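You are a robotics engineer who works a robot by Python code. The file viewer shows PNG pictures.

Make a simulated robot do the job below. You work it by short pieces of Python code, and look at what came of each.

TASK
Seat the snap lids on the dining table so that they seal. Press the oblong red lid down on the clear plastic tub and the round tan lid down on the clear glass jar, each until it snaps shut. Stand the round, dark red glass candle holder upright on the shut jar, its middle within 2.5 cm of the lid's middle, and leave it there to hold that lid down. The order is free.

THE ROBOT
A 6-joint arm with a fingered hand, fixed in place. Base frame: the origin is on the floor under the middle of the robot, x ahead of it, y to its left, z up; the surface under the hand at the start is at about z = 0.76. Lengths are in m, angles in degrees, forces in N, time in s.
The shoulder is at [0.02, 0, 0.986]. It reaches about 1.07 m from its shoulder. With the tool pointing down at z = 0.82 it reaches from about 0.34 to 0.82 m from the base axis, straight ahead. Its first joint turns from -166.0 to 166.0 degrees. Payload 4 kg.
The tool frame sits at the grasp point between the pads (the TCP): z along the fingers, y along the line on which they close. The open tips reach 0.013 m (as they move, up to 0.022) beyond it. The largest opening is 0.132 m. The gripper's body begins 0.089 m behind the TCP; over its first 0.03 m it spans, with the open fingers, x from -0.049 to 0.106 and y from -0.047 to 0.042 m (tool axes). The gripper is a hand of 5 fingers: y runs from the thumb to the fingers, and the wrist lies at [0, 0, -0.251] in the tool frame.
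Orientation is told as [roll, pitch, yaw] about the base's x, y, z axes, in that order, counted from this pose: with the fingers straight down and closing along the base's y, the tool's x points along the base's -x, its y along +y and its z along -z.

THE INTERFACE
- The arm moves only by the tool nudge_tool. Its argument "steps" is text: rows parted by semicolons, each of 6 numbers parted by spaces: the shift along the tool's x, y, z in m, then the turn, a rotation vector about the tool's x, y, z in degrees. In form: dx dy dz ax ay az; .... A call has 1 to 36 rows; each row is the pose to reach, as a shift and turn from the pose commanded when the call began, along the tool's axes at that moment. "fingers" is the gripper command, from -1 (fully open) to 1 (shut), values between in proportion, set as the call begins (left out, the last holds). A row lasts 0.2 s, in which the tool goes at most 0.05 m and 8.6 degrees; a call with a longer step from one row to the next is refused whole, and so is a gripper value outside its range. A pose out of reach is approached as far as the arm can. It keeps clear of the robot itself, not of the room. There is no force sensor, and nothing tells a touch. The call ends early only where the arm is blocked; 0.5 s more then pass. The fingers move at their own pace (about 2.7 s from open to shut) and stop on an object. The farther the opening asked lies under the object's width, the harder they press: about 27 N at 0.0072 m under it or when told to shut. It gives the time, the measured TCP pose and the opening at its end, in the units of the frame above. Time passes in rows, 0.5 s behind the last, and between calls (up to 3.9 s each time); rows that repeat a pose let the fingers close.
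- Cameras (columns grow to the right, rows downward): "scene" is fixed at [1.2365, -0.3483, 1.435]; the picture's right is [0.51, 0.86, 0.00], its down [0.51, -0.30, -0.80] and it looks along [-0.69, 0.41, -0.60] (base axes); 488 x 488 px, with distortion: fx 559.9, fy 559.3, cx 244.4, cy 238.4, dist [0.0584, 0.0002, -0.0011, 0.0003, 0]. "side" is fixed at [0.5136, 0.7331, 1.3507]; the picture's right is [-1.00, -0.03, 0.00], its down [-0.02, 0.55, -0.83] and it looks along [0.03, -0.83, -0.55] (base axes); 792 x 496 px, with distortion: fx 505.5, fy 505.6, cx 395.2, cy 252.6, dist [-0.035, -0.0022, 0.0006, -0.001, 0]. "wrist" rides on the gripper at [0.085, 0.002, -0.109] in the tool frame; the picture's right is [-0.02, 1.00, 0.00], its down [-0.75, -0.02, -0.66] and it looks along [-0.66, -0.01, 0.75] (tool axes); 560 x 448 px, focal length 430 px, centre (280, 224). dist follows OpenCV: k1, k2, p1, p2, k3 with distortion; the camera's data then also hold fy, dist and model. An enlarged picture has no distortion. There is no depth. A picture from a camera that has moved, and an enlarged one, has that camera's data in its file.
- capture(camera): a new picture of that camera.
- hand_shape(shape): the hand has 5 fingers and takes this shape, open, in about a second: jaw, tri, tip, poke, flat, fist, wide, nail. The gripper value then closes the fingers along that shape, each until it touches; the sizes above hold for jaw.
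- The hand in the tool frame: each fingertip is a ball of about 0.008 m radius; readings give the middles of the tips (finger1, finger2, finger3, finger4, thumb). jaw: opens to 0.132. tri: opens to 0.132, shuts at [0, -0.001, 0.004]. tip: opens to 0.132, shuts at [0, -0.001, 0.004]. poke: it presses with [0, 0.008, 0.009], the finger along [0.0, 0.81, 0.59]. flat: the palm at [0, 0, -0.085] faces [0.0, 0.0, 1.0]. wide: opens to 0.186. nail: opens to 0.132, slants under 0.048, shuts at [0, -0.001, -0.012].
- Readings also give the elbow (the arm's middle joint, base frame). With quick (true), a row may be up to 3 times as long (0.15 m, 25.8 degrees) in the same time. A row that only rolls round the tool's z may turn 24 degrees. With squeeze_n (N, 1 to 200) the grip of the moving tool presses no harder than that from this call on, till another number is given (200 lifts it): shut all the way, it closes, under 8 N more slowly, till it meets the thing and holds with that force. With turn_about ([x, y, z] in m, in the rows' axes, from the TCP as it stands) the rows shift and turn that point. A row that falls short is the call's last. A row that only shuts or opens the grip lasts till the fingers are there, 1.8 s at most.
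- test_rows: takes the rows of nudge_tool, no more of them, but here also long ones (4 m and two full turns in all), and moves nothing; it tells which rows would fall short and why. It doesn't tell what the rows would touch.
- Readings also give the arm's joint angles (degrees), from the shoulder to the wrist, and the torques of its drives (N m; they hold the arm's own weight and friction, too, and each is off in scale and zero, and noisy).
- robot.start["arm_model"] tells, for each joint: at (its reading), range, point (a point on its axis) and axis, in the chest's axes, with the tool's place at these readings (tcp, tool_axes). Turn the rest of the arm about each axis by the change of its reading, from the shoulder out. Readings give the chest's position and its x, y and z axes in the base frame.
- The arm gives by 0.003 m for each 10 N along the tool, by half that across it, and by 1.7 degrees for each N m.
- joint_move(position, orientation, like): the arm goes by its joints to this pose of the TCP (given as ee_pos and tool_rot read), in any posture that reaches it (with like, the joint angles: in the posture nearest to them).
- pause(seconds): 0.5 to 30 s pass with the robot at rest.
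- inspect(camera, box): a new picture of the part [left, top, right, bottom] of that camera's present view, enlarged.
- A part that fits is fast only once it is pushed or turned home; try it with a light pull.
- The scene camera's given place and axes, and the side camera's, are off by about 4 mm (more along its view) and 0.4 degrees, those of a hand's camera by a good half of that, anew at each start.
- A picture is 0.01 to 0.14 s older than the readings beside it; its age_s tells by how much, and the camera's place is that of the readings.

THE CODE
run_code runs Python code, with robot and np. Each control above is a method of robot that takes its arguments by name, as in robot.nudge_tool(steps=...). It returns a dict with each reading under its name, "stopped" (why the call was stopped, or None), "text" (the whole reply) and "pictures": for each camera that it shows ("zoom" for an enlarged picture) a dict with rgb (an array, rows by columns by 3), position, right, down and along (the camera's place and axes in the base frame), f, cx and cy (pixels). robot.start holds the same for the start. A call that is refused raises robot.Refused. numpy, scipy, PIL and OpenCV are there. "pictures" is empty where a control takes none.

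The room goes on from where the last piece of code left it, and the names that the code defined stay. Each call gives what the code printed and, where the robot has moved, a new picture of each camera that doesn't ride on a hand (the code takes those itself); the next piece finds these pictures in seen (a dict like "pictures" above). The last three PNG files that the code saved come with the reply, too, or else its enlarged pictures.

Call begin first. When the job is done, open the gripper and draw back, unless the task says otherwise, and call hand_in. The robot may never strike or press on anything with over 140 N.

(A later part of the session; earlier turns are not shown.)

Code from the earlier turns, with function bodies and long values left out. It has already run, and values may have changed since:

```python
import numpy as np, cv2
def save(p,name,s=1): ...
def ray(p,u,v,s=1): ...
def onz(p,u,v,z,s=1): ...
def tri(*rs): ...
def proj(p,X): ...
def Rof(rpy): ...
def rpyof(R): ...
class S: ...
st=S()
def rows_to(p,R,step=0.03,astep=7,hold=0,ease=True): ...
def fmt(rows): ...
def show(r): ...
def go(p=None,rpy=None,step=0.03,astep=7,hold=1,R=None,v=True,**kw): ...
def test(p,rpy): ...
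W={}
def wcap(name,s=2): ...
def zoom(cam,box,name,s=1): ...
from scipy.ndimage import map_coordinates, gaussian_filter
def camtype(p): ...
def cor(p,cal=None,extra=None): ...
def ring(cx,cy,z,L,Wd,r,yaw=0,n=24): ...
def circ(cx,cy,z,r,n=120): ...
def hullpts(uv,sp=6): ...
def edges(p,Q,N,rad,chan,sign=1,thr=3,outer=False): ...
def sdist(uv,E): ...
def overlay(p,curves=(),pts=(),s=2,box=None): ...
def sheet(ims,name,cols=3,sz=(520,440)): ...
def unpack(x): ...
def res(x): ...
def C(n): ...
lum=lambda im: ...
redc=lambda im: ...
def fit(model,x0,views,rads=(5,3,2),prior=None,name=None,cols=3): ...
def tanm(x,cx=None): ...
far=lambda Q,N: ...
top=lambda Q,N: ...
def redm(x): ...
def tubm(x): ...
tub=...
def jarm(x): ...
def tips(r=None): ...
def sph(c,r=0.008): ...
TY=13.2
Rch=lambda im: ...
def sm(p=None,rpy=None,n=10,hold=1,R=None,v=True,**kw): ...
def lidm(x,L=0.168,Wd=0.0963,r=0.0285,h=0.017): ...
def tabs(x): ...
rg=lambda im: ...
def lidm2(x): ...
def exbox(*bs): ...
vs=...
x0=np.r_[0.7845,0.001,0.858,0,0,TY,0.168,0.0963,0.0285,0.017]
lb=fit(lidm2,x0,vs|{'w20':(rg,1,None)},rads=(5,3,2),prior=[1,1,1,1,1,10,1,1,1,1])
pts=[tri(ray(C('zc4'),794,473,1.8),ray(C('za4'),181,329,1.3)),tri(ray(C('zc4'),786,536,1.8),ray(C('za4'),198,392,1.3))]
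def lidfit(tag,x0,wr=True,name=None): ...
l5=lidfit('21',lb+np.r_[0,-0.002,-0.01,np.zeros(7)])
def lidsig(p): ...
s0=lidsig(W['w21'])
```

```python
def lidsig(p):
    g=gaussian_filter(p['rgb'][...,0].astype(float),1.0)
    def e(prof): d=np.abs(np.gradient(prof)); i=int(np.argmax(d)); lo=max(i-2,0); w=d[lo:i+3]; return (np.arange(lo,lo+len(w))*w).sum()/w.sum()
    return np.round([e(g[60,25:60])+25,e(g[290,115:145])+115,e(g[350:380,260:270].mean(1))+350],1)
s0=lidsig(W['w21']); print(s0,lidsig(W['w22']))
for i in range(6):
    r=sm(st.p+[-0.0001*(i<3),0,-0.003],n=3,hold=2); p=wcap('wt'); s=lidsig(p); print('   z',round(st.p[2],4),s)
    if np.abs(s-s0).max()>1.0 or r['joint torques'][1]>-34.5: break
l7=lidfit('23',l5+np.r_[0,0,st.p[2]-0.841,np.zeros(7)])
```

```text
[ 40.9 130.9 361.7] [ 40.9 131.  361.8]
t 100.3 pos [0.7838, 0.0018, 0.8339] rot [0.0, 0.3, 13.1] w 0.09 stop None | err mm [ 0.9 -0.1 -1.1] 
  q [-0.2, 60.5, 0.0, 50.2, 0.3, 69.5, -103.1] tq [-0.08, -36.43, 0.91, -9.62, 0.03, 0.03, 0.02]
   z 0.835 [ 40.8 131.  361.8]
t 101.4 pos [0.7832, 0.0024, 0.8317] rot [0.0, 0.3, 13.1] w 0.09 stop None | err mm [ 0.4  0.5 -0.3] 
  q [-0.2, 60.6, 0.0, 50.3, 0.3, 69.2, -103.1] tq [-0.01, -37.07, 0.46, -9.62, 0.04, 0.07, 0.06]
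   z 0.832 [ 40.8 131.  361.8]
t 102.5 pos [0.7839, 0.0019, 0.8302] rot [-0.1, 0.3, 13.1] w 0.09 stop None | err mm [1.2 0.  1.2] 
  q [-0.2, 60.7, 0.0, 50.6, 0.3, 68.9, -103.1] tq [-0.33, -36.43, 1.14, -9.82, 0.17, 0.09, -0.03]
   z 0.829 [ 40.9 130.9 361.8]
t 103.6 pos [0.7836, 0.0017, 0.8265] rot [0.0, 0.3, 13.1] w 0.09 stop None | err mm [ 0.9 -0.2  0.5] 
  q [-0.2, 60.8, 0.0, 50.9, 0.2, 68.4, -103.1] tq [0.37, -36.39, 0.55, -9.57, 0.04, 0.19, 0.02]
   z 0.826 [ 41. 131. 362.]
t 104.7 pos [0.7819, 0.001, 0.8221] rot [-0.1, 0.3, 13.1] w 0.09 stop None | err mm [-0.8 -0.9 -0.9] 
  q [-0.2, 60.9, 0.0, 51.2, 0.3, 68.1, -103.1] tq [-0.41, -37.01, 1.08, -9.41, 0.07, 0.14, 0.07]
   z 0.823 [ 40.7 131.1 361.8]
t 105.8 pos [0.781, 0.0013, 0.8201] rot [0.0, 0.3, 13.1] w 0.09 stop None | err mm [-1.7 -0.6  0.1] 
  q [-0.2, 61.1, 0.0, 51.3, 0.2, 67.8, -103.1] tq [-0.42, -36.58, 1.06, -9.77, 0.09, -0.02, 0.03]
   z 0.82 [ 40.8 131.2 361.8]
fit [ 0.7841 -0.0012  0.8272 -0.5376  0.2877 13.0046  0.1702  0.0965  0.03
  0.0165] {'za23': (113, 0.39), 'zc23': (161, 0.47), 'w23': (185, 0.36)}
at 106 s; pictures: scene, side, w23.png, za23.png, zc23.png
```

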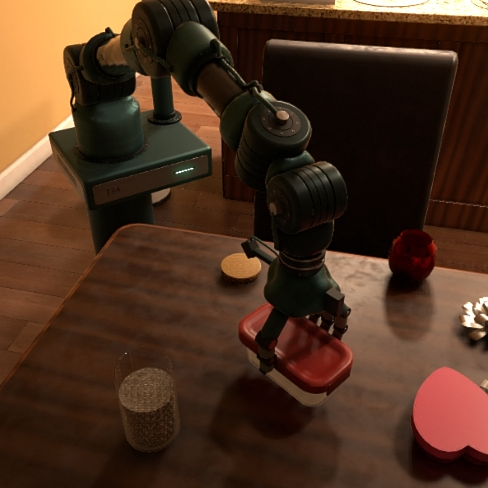

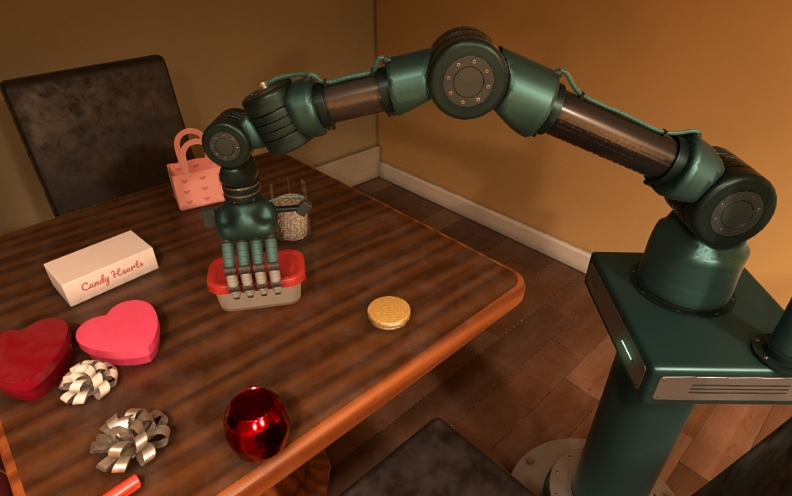

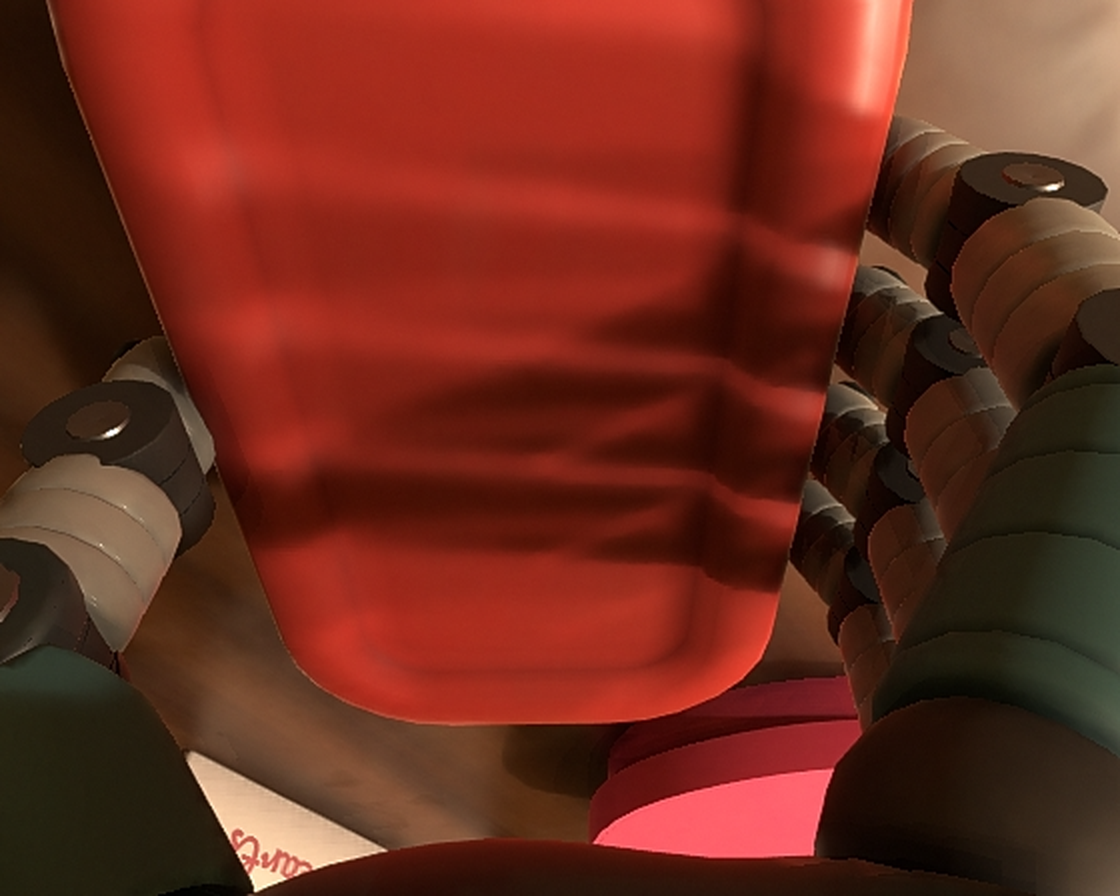

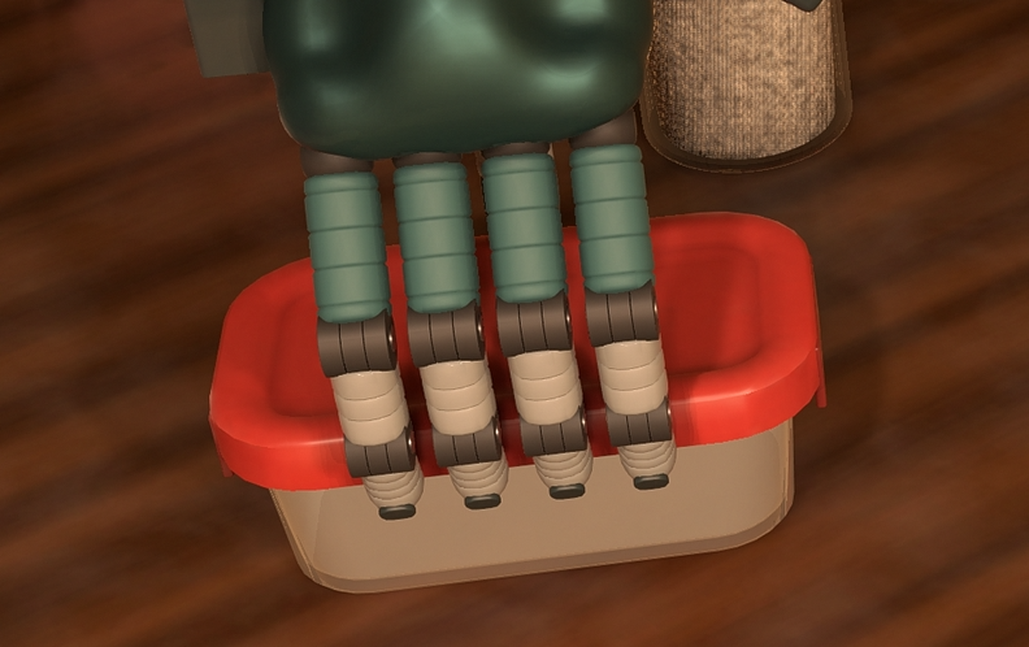

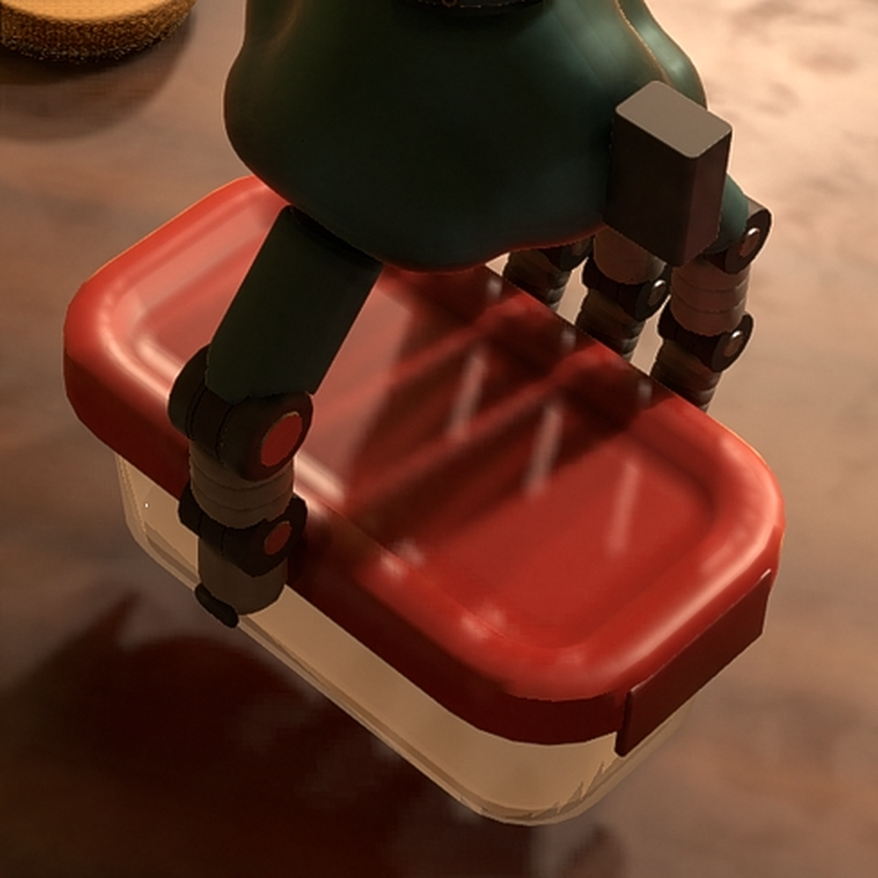

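```python
for i in range(4):
    r=sm(st.p+[0,0,-0.0015],n=2,hold=2); p=wcap('wt'); s=lidsig(p); print('   z',round(st.p[2],4),s)
    if np.abs(s-s0).max()>1.0 or r['joint torques'][1]>-34.5: break
l8=lidfit('24',l7+np.r_[0,0,st.p[2]-0.820,np.zeros(7)])
```

```text
t 106.7 pos [0.781, 0.0013, 0.8197] rot [0.0, 0.3, 13.1] w 0.09 stop None | err mm [-1.7 -0.6  1.2] 
  q [-0.1, 61.1, 0.0, 51.4, 0.0, 67.7, -103.0] tq [0.35, -35.09, 0.66, -8.73, -0.04, 0.12, 0.13]
   z 0.8185 [ 40.9 131.2 362.2]
t 107.6 pos [0.7822, 0.0013, 0.8177] rot [0.1, 0.0, 13.1] w 0.09 stop None | err mm [-0.5 -0.6  0.7] 
  q [-0.1, 61.2, 0.0, 51.3, -0.2, 67.6, -102.8] tq [0.15, -33.33, 0.87, -8.23, 0.03, -0.01, 0.07]
   z 0.817 [ 40.2 131.  362.8]
fit [ 0.7842 -0.0013  0.8269 -0.437  -0.024  13.0502  0.1702  0.0976  0.03
  0.0161] {'za24': (114, 0.32), 'zc24': (158, 0.71), 'w24': (188, 0.25)}
at 108 s; pictures: scene, side, w24.png, za24.png, zc24.png
```

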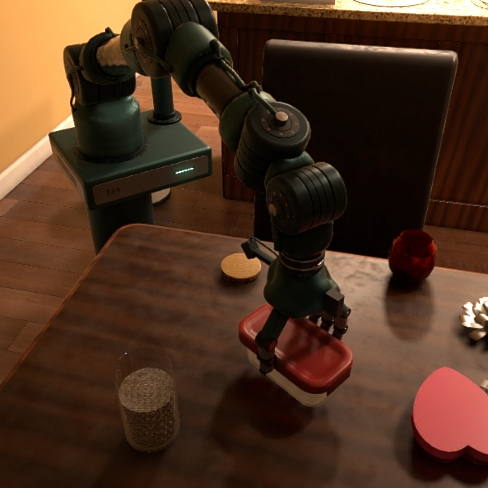

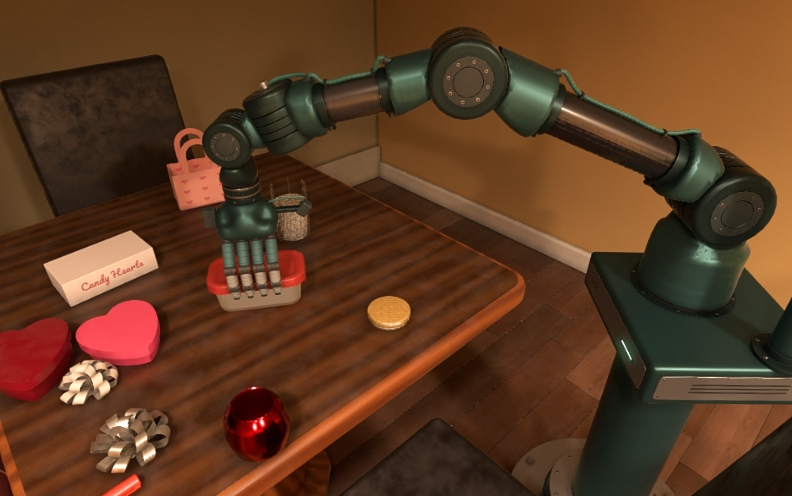

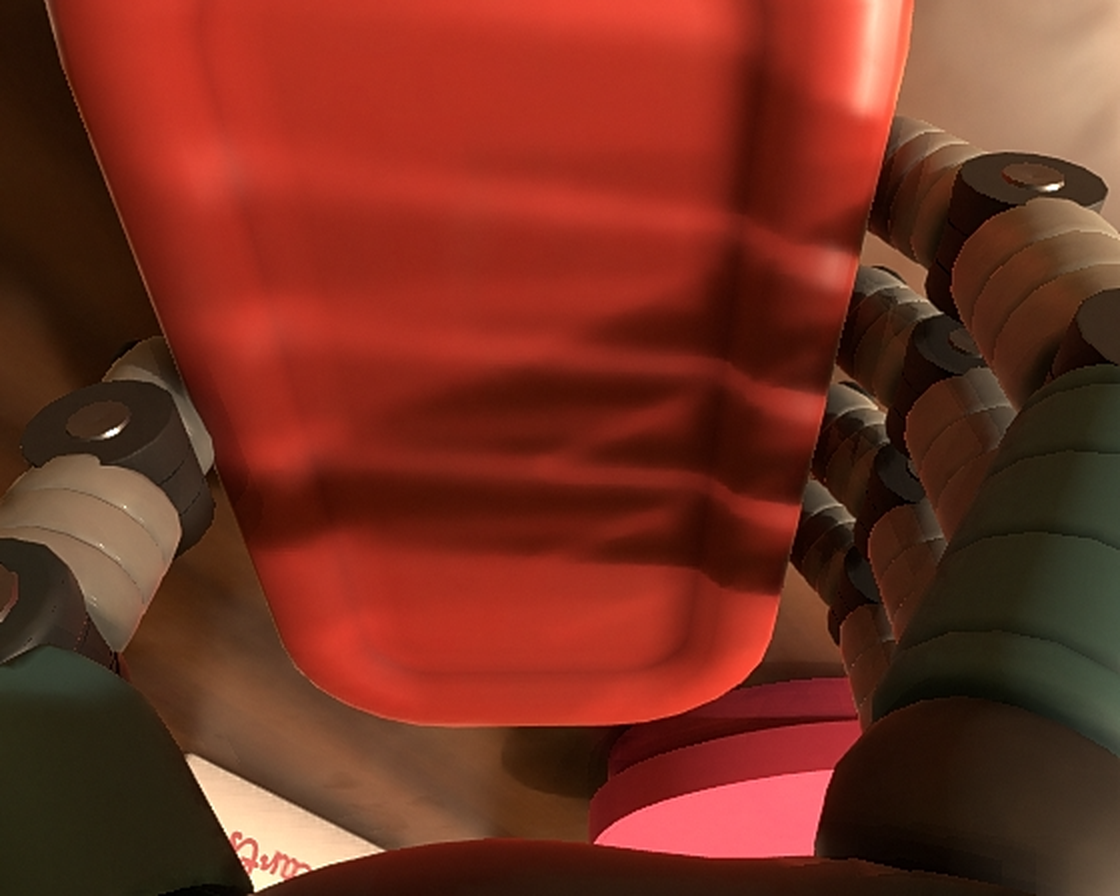

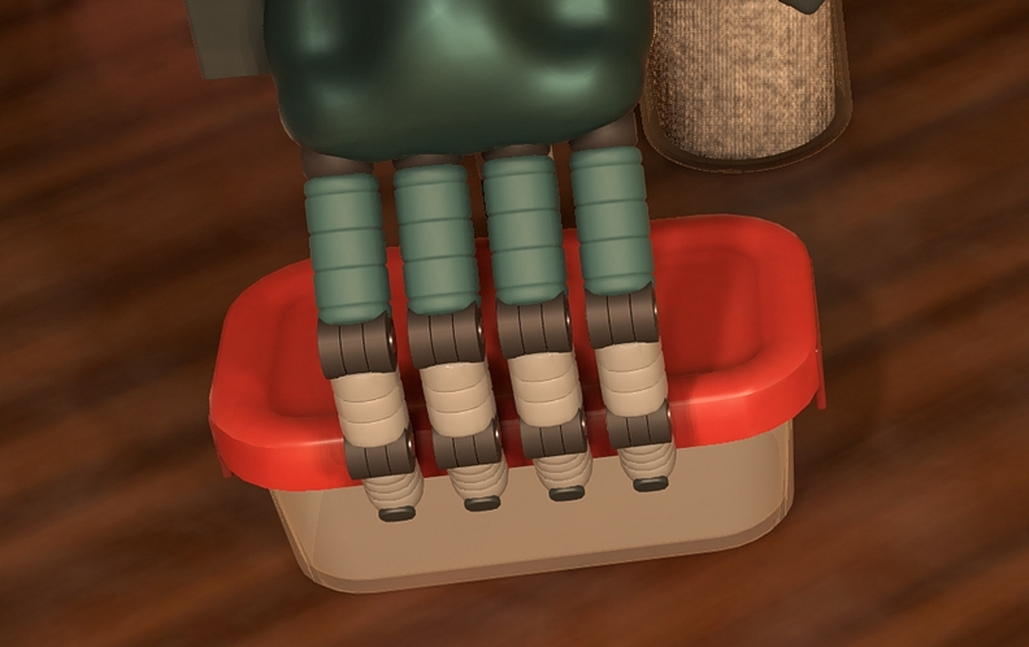

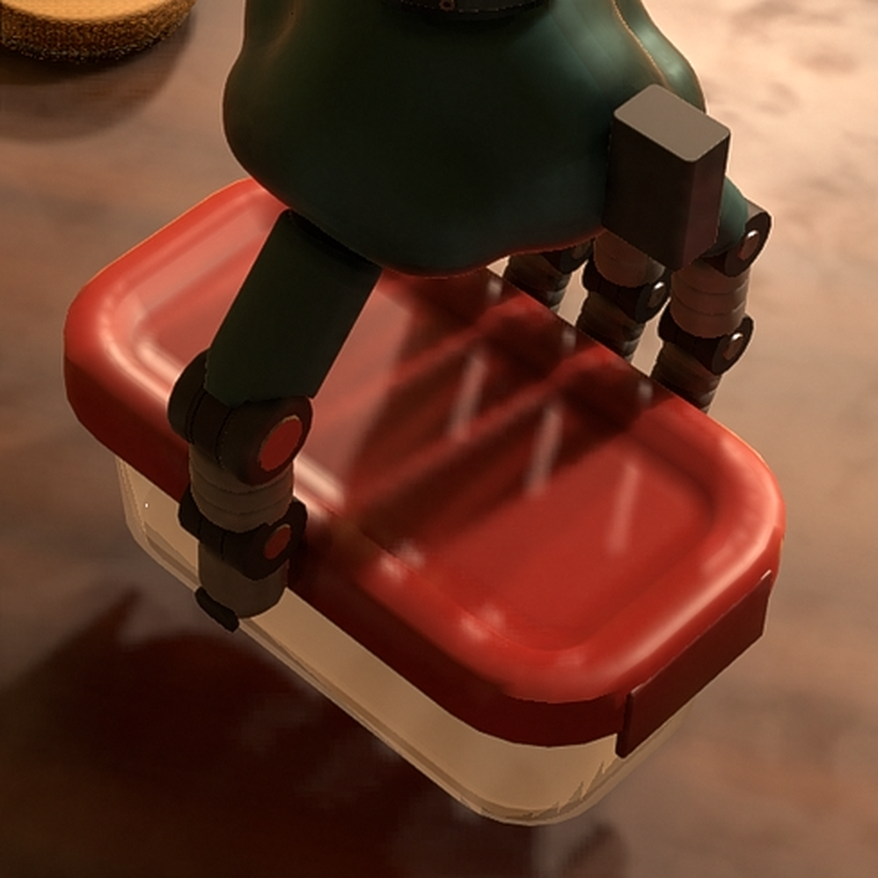

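```python
sm(st.p+[0,0,0.002],n=2,hold=0)
sm(n=1,hold=5,fingers=-0.9)
sm(st.p+[0,0,0.08],n=8)
r=robot.hand_shape(shape='fist'); st.last=r; print(r['text'])
r=sm([0.68,-0.02,0.92],n=8)
l9=lidfit('25',l8,wr=False)
zoom('side',[250,140,390,280],'zh',1.3);
```

```text
t 108.1 pos [0.7822, 0.0012, 0.8179] rot [0.1, 0.1, 13.1] w 0.09 stop None | err mm [-0.5 -0.7 -1.1] 
  q [-0.1, 61.2, 0.0, 51.3, -0.2, 67.7, -102.8] tq [-0.06, -35.53, 0.65, -8.74, 0.22, 0.13, 0.02]
t 110.9 pos [0.783, 0.0018, 0.8188] rot [-0.2, 0.2, 13.0] w 0.1262 stop None | err mm [ 0.3 -0.1 -0.2] 
  q [-0.2, 61.3, 0.0, 51.2, 0.3, 67.8, -103.1] tq [0.13, -36.25, 1.0, -9.7, 0.04, 0.06, 0.08]
t 112.9 pos [0.782, 0.0012, 0.8989] rot [-0.2, 0.2, 13.0] w 0.1262 stop None | err mm [-0.7 -0.7 -0.1] 
  q [-0.2, 57.8, 0.0, 45.7, 0.4, 76.7, -103.3] tq [0.01, -35.42, 0.79, -9.79, 0.16, 0.11, 0.06]
t: 114.5
ee_pos: [0.782, 0.0013, 0.8988]
tool_rot: [-0.2, 0.2, 13.0]
width: 0.0
shape: fist
fingertips: [[0.0345, -0.0325, -0.1048], [0.0118, -0.0377, -0.0434], [-0.0118, -0.0375, -0.0432], [-0.0346, -0.0325, -0.1092], [-0.0006, 0.0074, -0.0024]]
joint angles: [-0.2, 57.8, 0.0, 45.7, 0.5, 76.7, -103.3]
joint torques: [0.35, -35.73, 0.92, -9.38, 0.03, -0.02, 0.05]
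elbow: [0.4259, 0.0021, 1.1944]
chest position: [0.0012, -0.0012, 0.9862]
chest axes: [[1.0, 0.0, 0.0], [0.0, 1.0, 0.0], [0.0, 0.0, 1.0]]
t 116.5 pos [0.6804, -0.019, 0.9196] rot [-0.2, 0.1, 13.0] w 0.0 stop None | err mm [ 0.4  1.  -0.4] 
  q [1.7, 40.6, 0.0, 77.6, 0.2, 61.9, -104.9] tq [-0.71, -29.59, 0.83, -9.44, 0.17, 0.09, -0.05]
fit [ 0.784  -0.0004  0.8274  0.036   0.0556 13.0829  0.1702  0.0982  0.03
  0.0165] {'za25': (237, 0.25), 'zc25': (207, 0.25)}
at 116 s; pictures: scene, side, za25.png, zc25.png, zh.png
```

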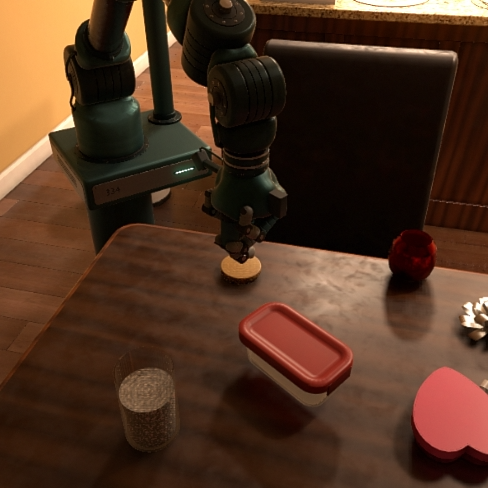

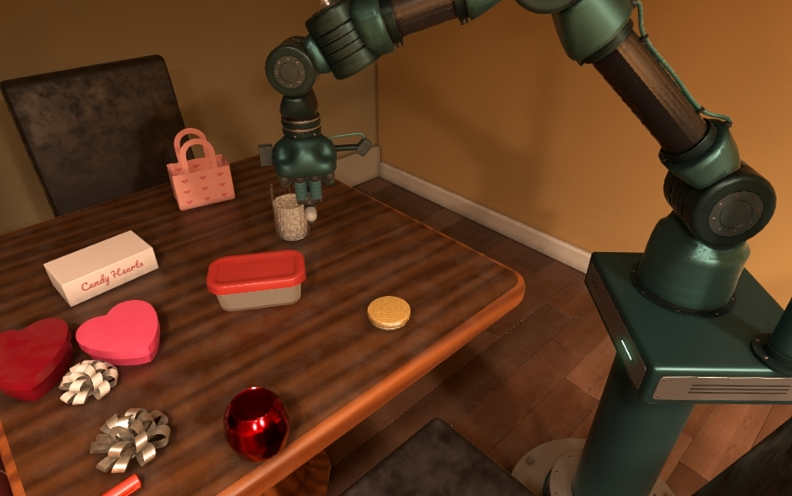

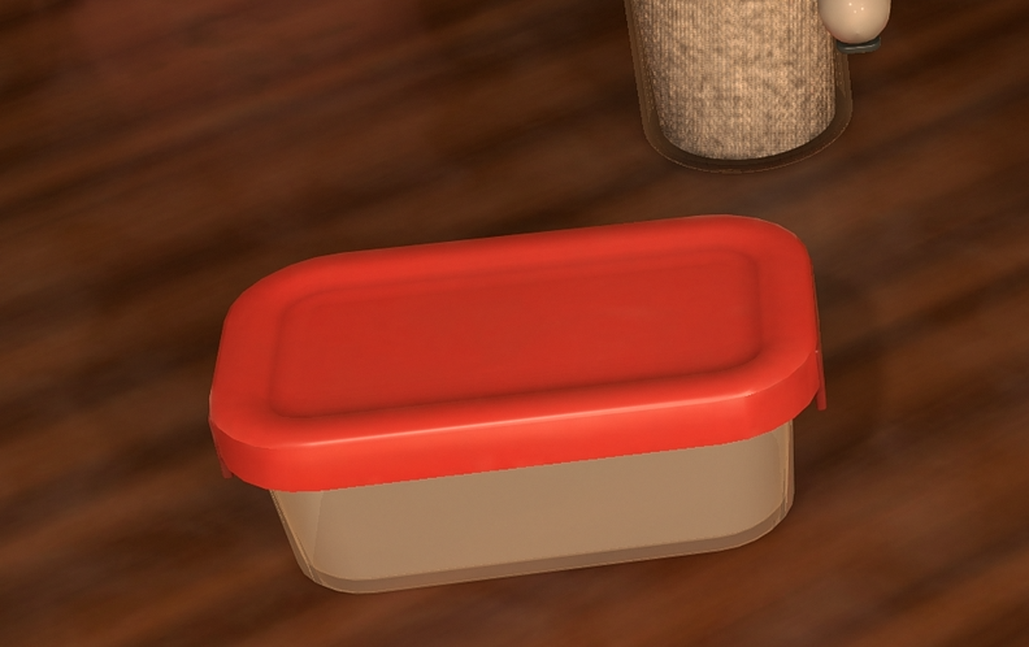

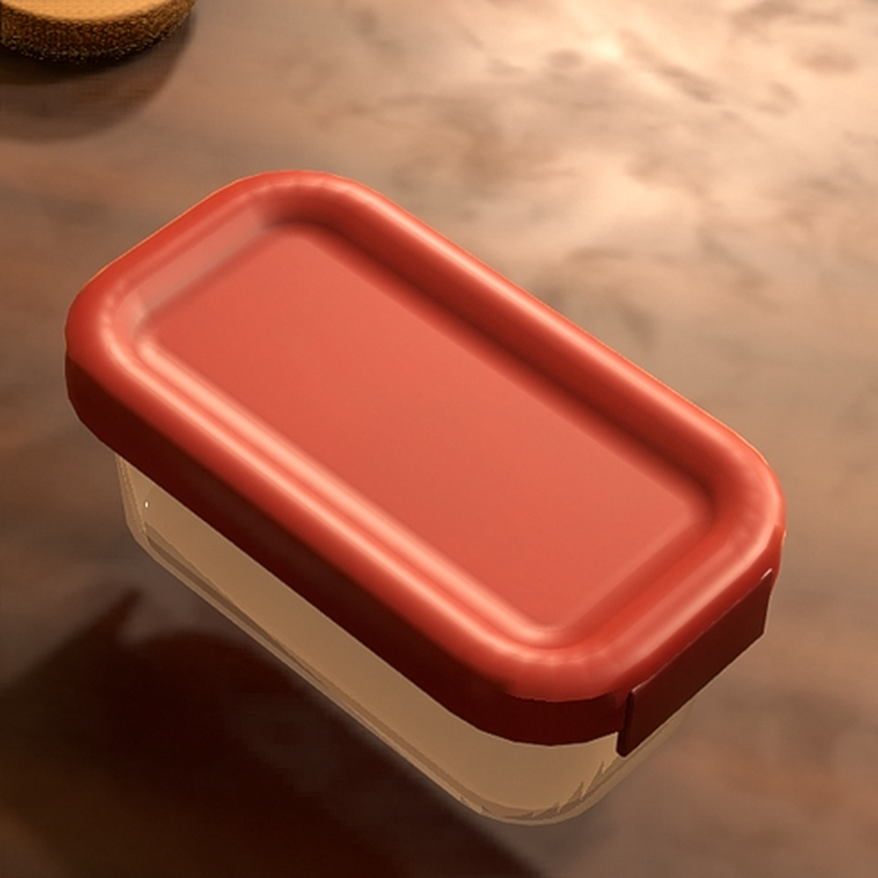

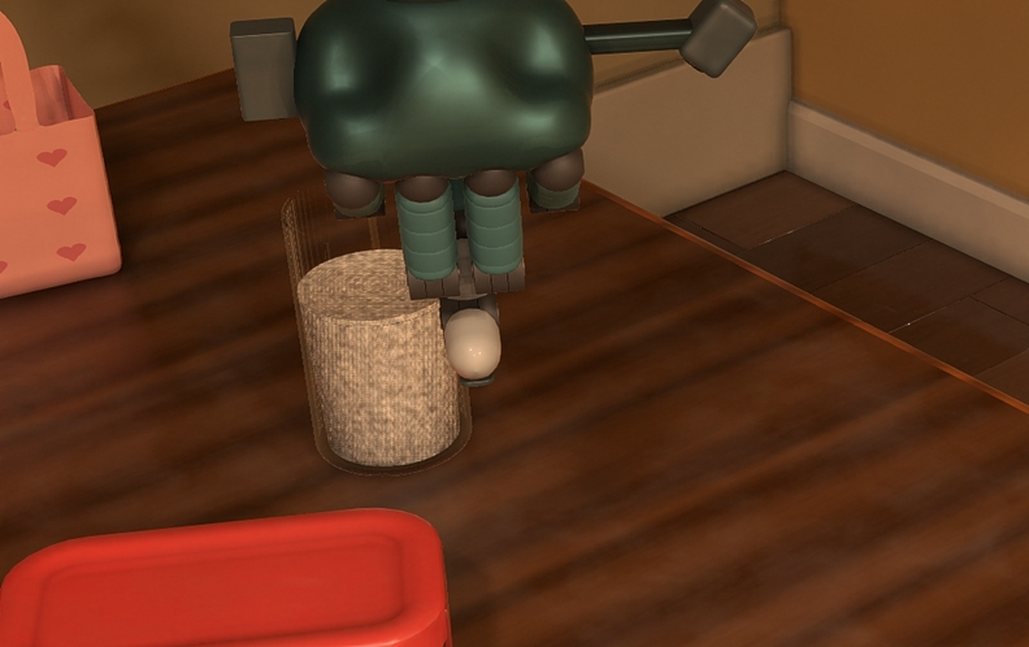

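```python
r=robot.hand_shape(shape='flat'); st.last=r; print(r['fingertips'],r['width'])
r=robot.pause(seconds=1); print(r['fingertips'])
zoom('side',[250,140,390,280],'zh',1); zoom('scene',[190,170,310,290],'zh2',1)
r=robot.hand_shape(shape='jaw'); st.last=r
r=sm(n=1,hold=10,fingers=1,squeeze_n=200); print(r['fingertips'])
zoom('side',[250,140,390,280],'zh3',1); zoom('scene',[190,170,310,290],'zh4',1)
sheet([W[n]['rgb'] for n in('zh','zh2','zh3','zh4')],'o1.png',cols=2,sz=(700,480))
```

```text
[[0.0358, 0.0035, 0.0136], [0.0124, -0.0314, -0.0071], [-0.0123, -0.0315, -0.0087], [-0.0361, 0.0008, 0.0118], [0.0, -0.0008, 0.0102]] 0.1262
[[0.0351, 0.0091, 0.0149], [0.0122, -0.0309, -0.007], [-0.0119, -0.0301, -0.0068], [-0.0351, 0.0093, 0.0131], [0.0, -0.0008, 0.0102]]
t 124.9 pos [0.6806, -0.0188, 0.9192] rot [-0.2, 0.2, 13.0] w 0.0 stop None | err mm [ 0.6  1.2 -0.8] 
  q [1.7, 40.7, 0.0, 77.5, 0.2, 62.1, -104.9] tq [0.48, -30.13, 1.14, -9.55, 0.08, 0.11, 0.0]
[[0.0356, 0.0054, 0.006], [0.0118, -0.0309, -0.0187], [-0.0122, -0.0315, -0.018], [-0.035, 0.0071, 0.0048], [-0.0001, 0.0037, -0.0002]]
at 126 s; pictures: scene, side, zh3.png, zh4.png, o1.png
```

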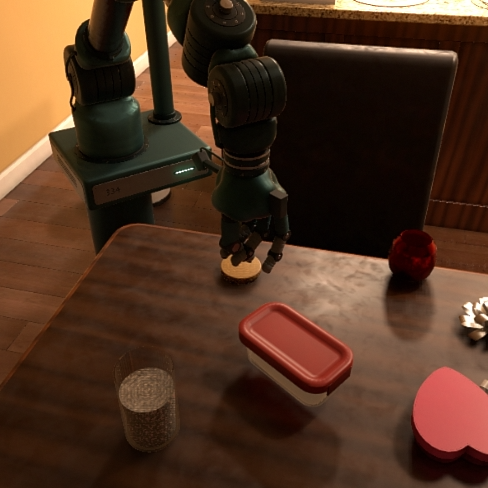

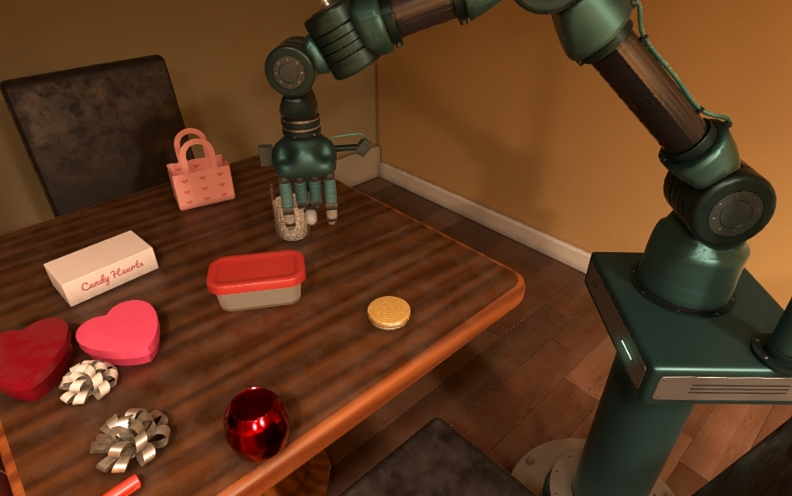

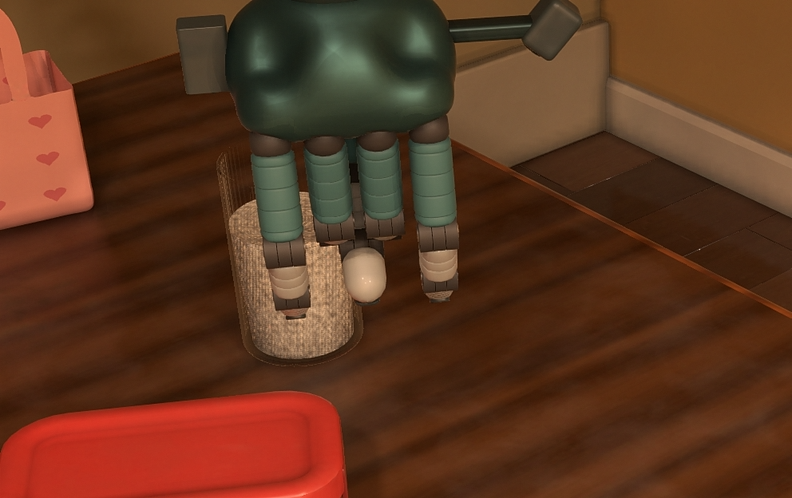

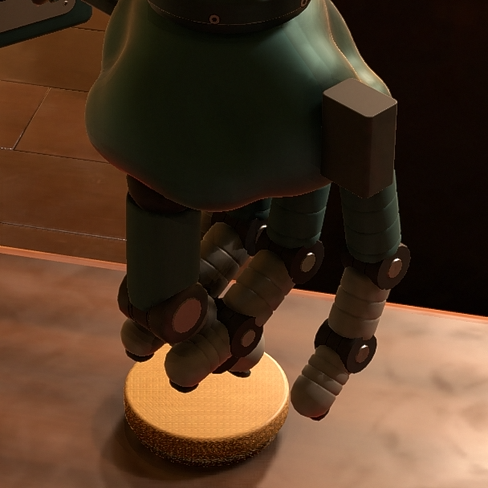

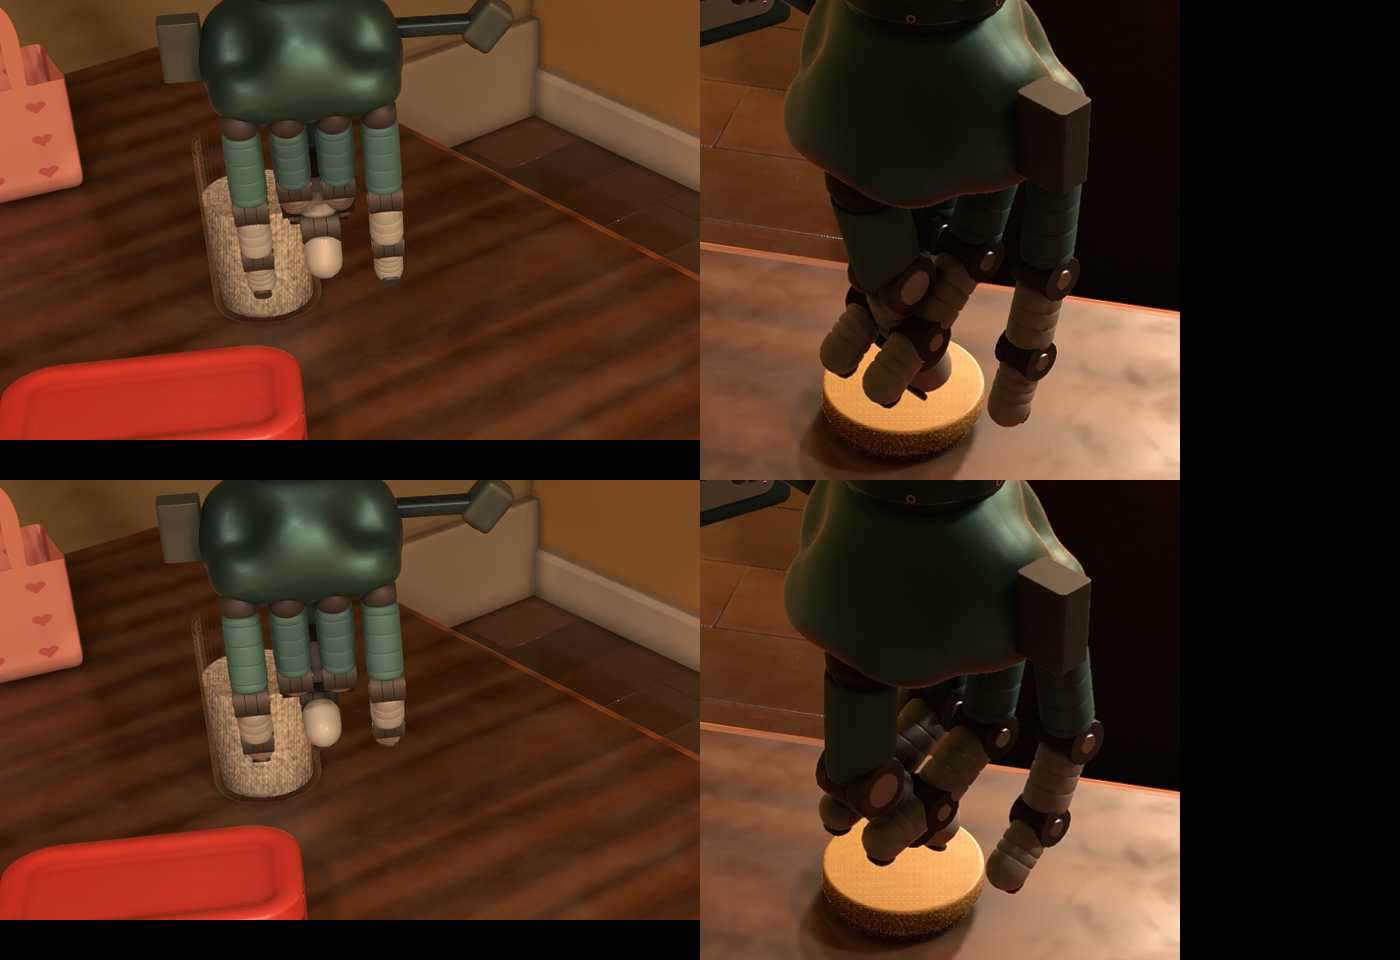

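```python
r=sm(n=1,hold=14,fingers=-1); print(r['fingertips'])
r=robot.pause(seconds=1); st.last=r; print(r['fingertips'])
```

```text
t 135.9 pos [0.6806, -0.0188, 0.9193] rot [-0.2, 0.2, 13.0] w 0.0211 stop None | err mm [ 0.6  1.2 -0.7] 
  q [1.7, 40.7, 0.0, 77.5, 0.2, 62.1, -104.9] tq [0.38, -29.74, 0.48, -8.84, 0.09, 0.02, 0.11]
[[0.0345, 0.0736, 0.0052], [0.0119, -0.0283, -0.0111], [-0.0118, -0.0279, -0.0103], [-0.0351, 0.0741, 0.0052], [0.0002, -0.0041, 0.0083]]
[[0.0345, 0.0736, 0.0052], [0.0119, -0.0283, -0.0111], [-0.0127, -0.0259, -0.0095], [-0.0351, 0.0741, 0.0052], [0.0005, -0.0028, 0.0079]]
at 137 s; pictures: scene, side
```

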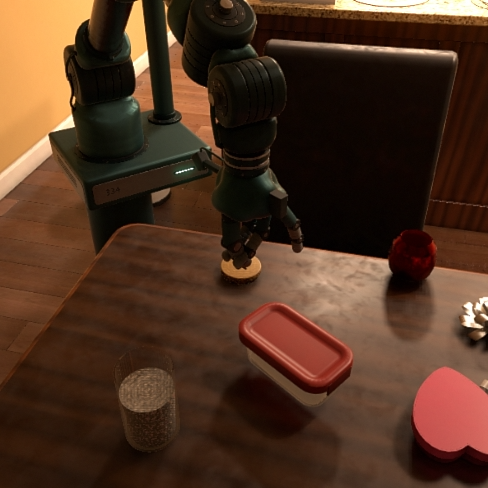

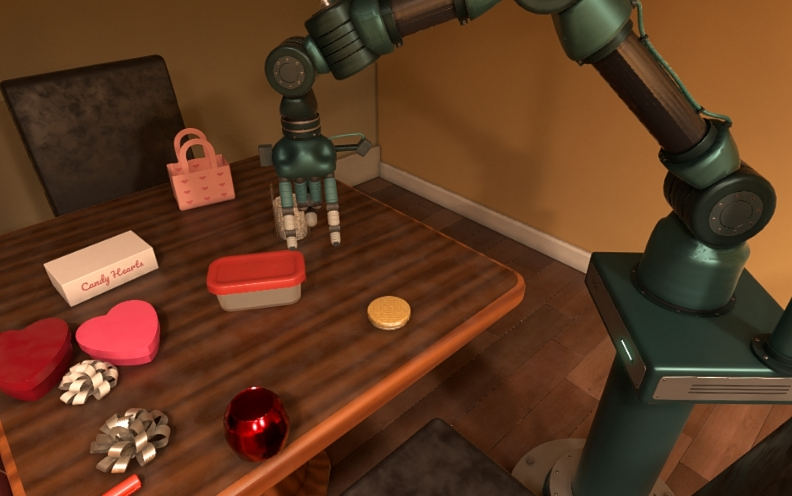

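```python
for i in range(3):
    r=robot.pause(seconds=2); st.last=r; print(r['width'],r['fingertips'])
wcap('wh'); zoom('side',[250,150,382,250],'zh',1.3); zoom('scene',[205,190,305,290],'zh2',1.8);
```

```text
0.0211 [[0.0345, 0.0736, 0.0052], [0.0127, -0.0271, -0.0107], [-0.0127, -0.0259, -0.0095], [-0.0351, 0.0741, 0.0052], [0.0002, -0.0041, 0.0093]]
0.0211 [[0.0345, 0.0736, 0.0052], [0.0127, -0.0271, -0.0107], [-0.0127, -0.0259, -0.0095], [-0.0351, 0.0741, 0.0052], [0.0002, -0.0068, 0.0089]]
0.0211 [[0.0345, 0.0736, 0.0052], [0.0127, -0.0271, -0.0107], [-0.0127, -0.0259, -0.0095], [-0.0351, 0.0741, 0.0052], [0.0001, -0.0063, 0.0097]]
at 147 s; pictures: scene, side, wh.png, zh.png, zh2.png
```

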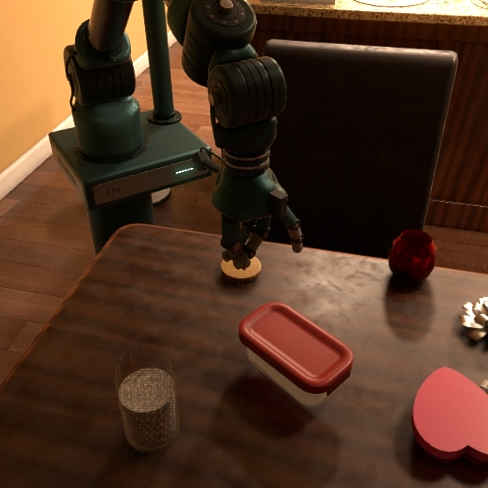

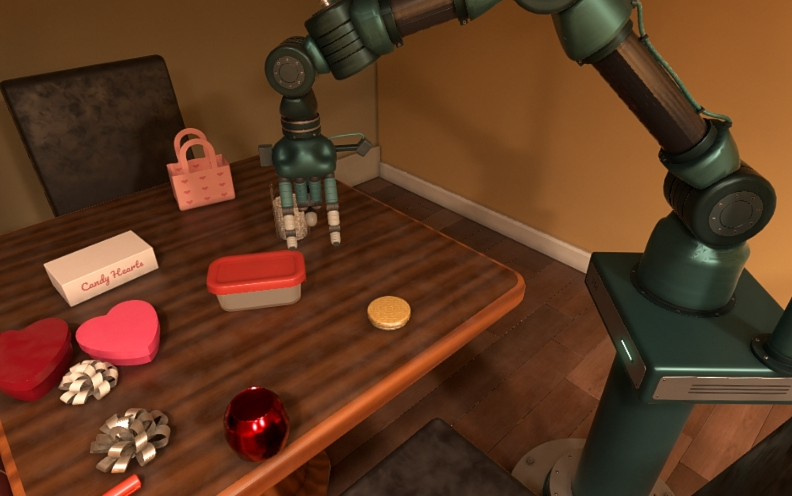

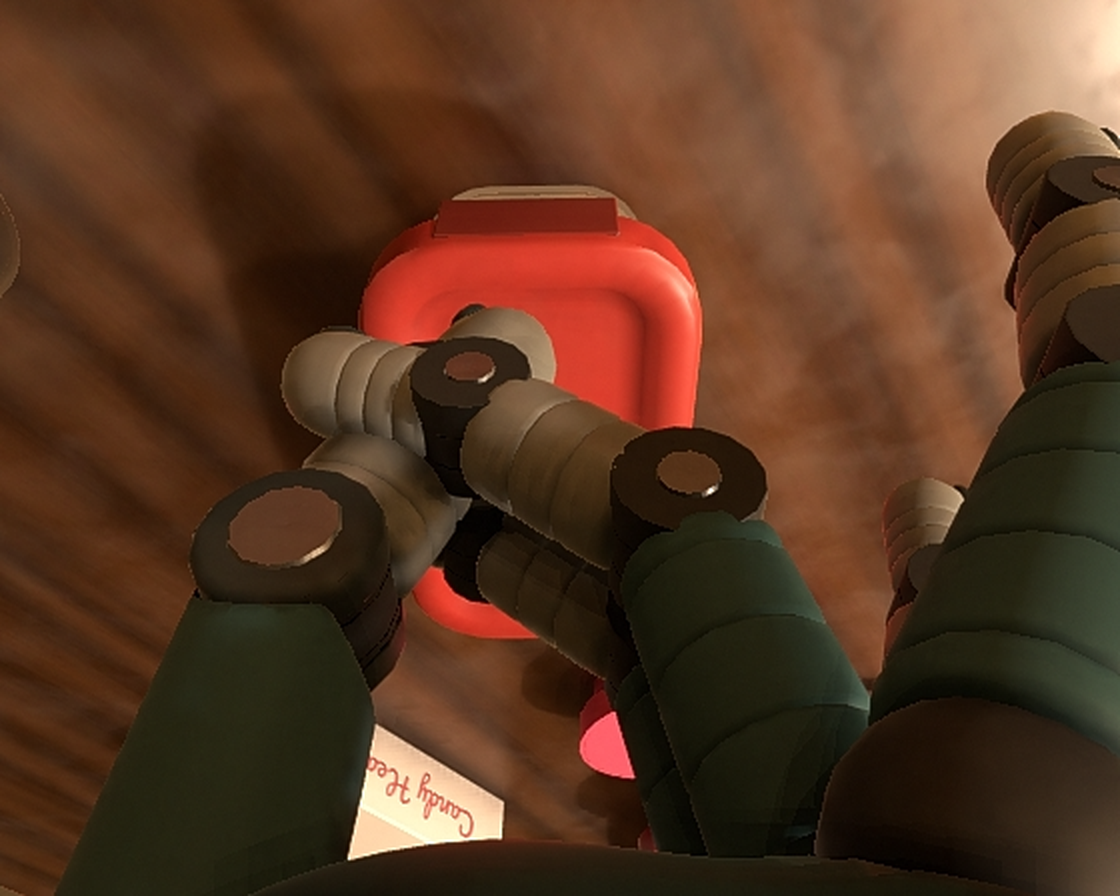

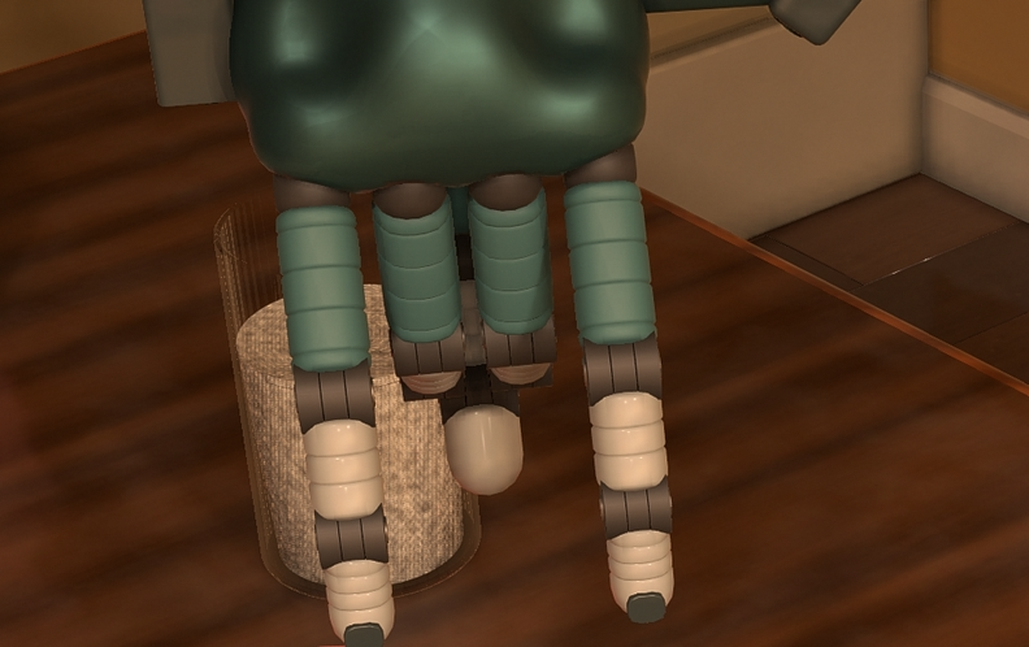

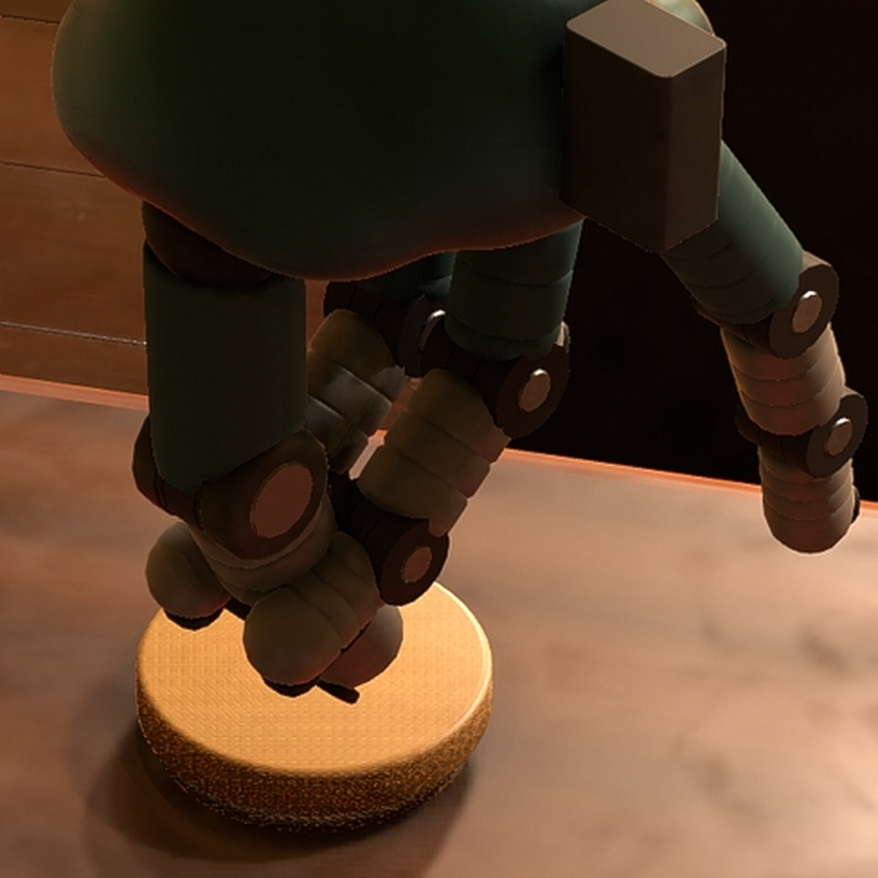

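```python
r=robot.hand_shape(shape='wide'); st.last=r; print(r['width'],r['fingertips'])
for i in range(4):
    r=robot.pause(seconds=2); st.last=r; print(r['width'],r['fingertips'])
```

```text
0.0343 [[0.0351, 0.1008, -0.0118], [0.0122, -0.0294, -0.011], [-0.0121, -0.0301, -0.0108], [-0.0355, 0.1013, -0.0115], [0.0011, -0.0081, 0.0083]]
0.0344 [[0.0348, 0.1021, -0.013], [0.0126, -0.0313, -0.0113], [-0.0121, -0.0301, -0.0108], [-0.0346, 0.102, -0.0136], [-0.0004, -0.0052, 0.0065]]
0.0344 [[0.0348, 0.1021, -0.013], [0.0126, -0.0313, -0.0113], [-0.0121, -0.0301, -0.0108], [-0.0346, 0.102, -0.0136], [-0.0004, -0.0052, 0.0065]]
0.0344 [[0.0348, 0.1021, -0.013], [0.0126, -0.0313, -0.0113], [-0.0121, -0.0301, -0.0108], [-0.0346, 0.102, -0.0136], [-0.0004, -0.0052, 0.0065]]
0.0344 [[0.0348, 0.1021, -0.013], [0.0126, -0.0313, -0.0113], [-0.0121, -0.0301, -0.0108], [-0.0346, 0.102, -0.0136], [-0.0004, -0.0052, 0.0065]]
at 158 s; pictures: scene, side
```

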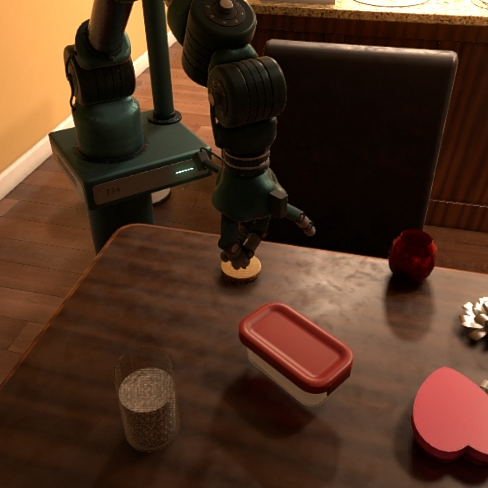

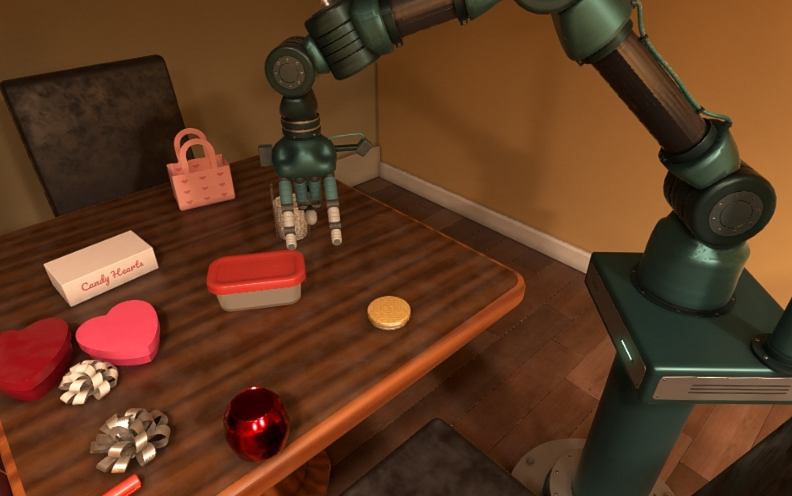

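```python
def shp(s,w=1.5):
    r=robot.hand_shape(shape=s); print(s,r['width'],r['fingertips'],r['stopped'])
    if w: r=robot.pause(seconds=w); print('   ',r['width'],r['fingertips'])
    st.last=r; return r
shp('fist'); wcap('wh1'); shp('poke'); wcap('wh2');
```

```text
fist 0.0001 [[0.0349, -0.032, -0.1051], [0.0123, -0.04, -0.0464], [-0.0115, -0.0404, -0.0458], [-0.035, -0.033, -0.109], [0.0008, 0.0065, -0.0027]] None
    0.0001 [[0.0349, -0.032, -0.1051], [0.0117, -0.0398, -0.0462], [-0.0123, -0.0403, -0.0459], [-0.035, -0.033, -0.109], [0.0005, 0.0046, -0.0066]]
poke 0.0001 [[0.0351, 0.0098, -0.0323], [0.0124, -0.0149, -0.0359], [-0.0123, -0.013, -0.0354], [-0.0349, 0.0092, -0.0307], [0.0005, 0.0403, -0.0222]] None
    0.0001 [[0.0349, 0.0115, -0.0324], [0.0116, -0.012, -0.0365], [-0.0116, -0.0117, -0.0358], [-0.0352, 0.0107, -0.0341], [0.0007, 0.0428, -0.0237]]
at 166 s; pictures: scene, side, wh1.png, wh2.png
```

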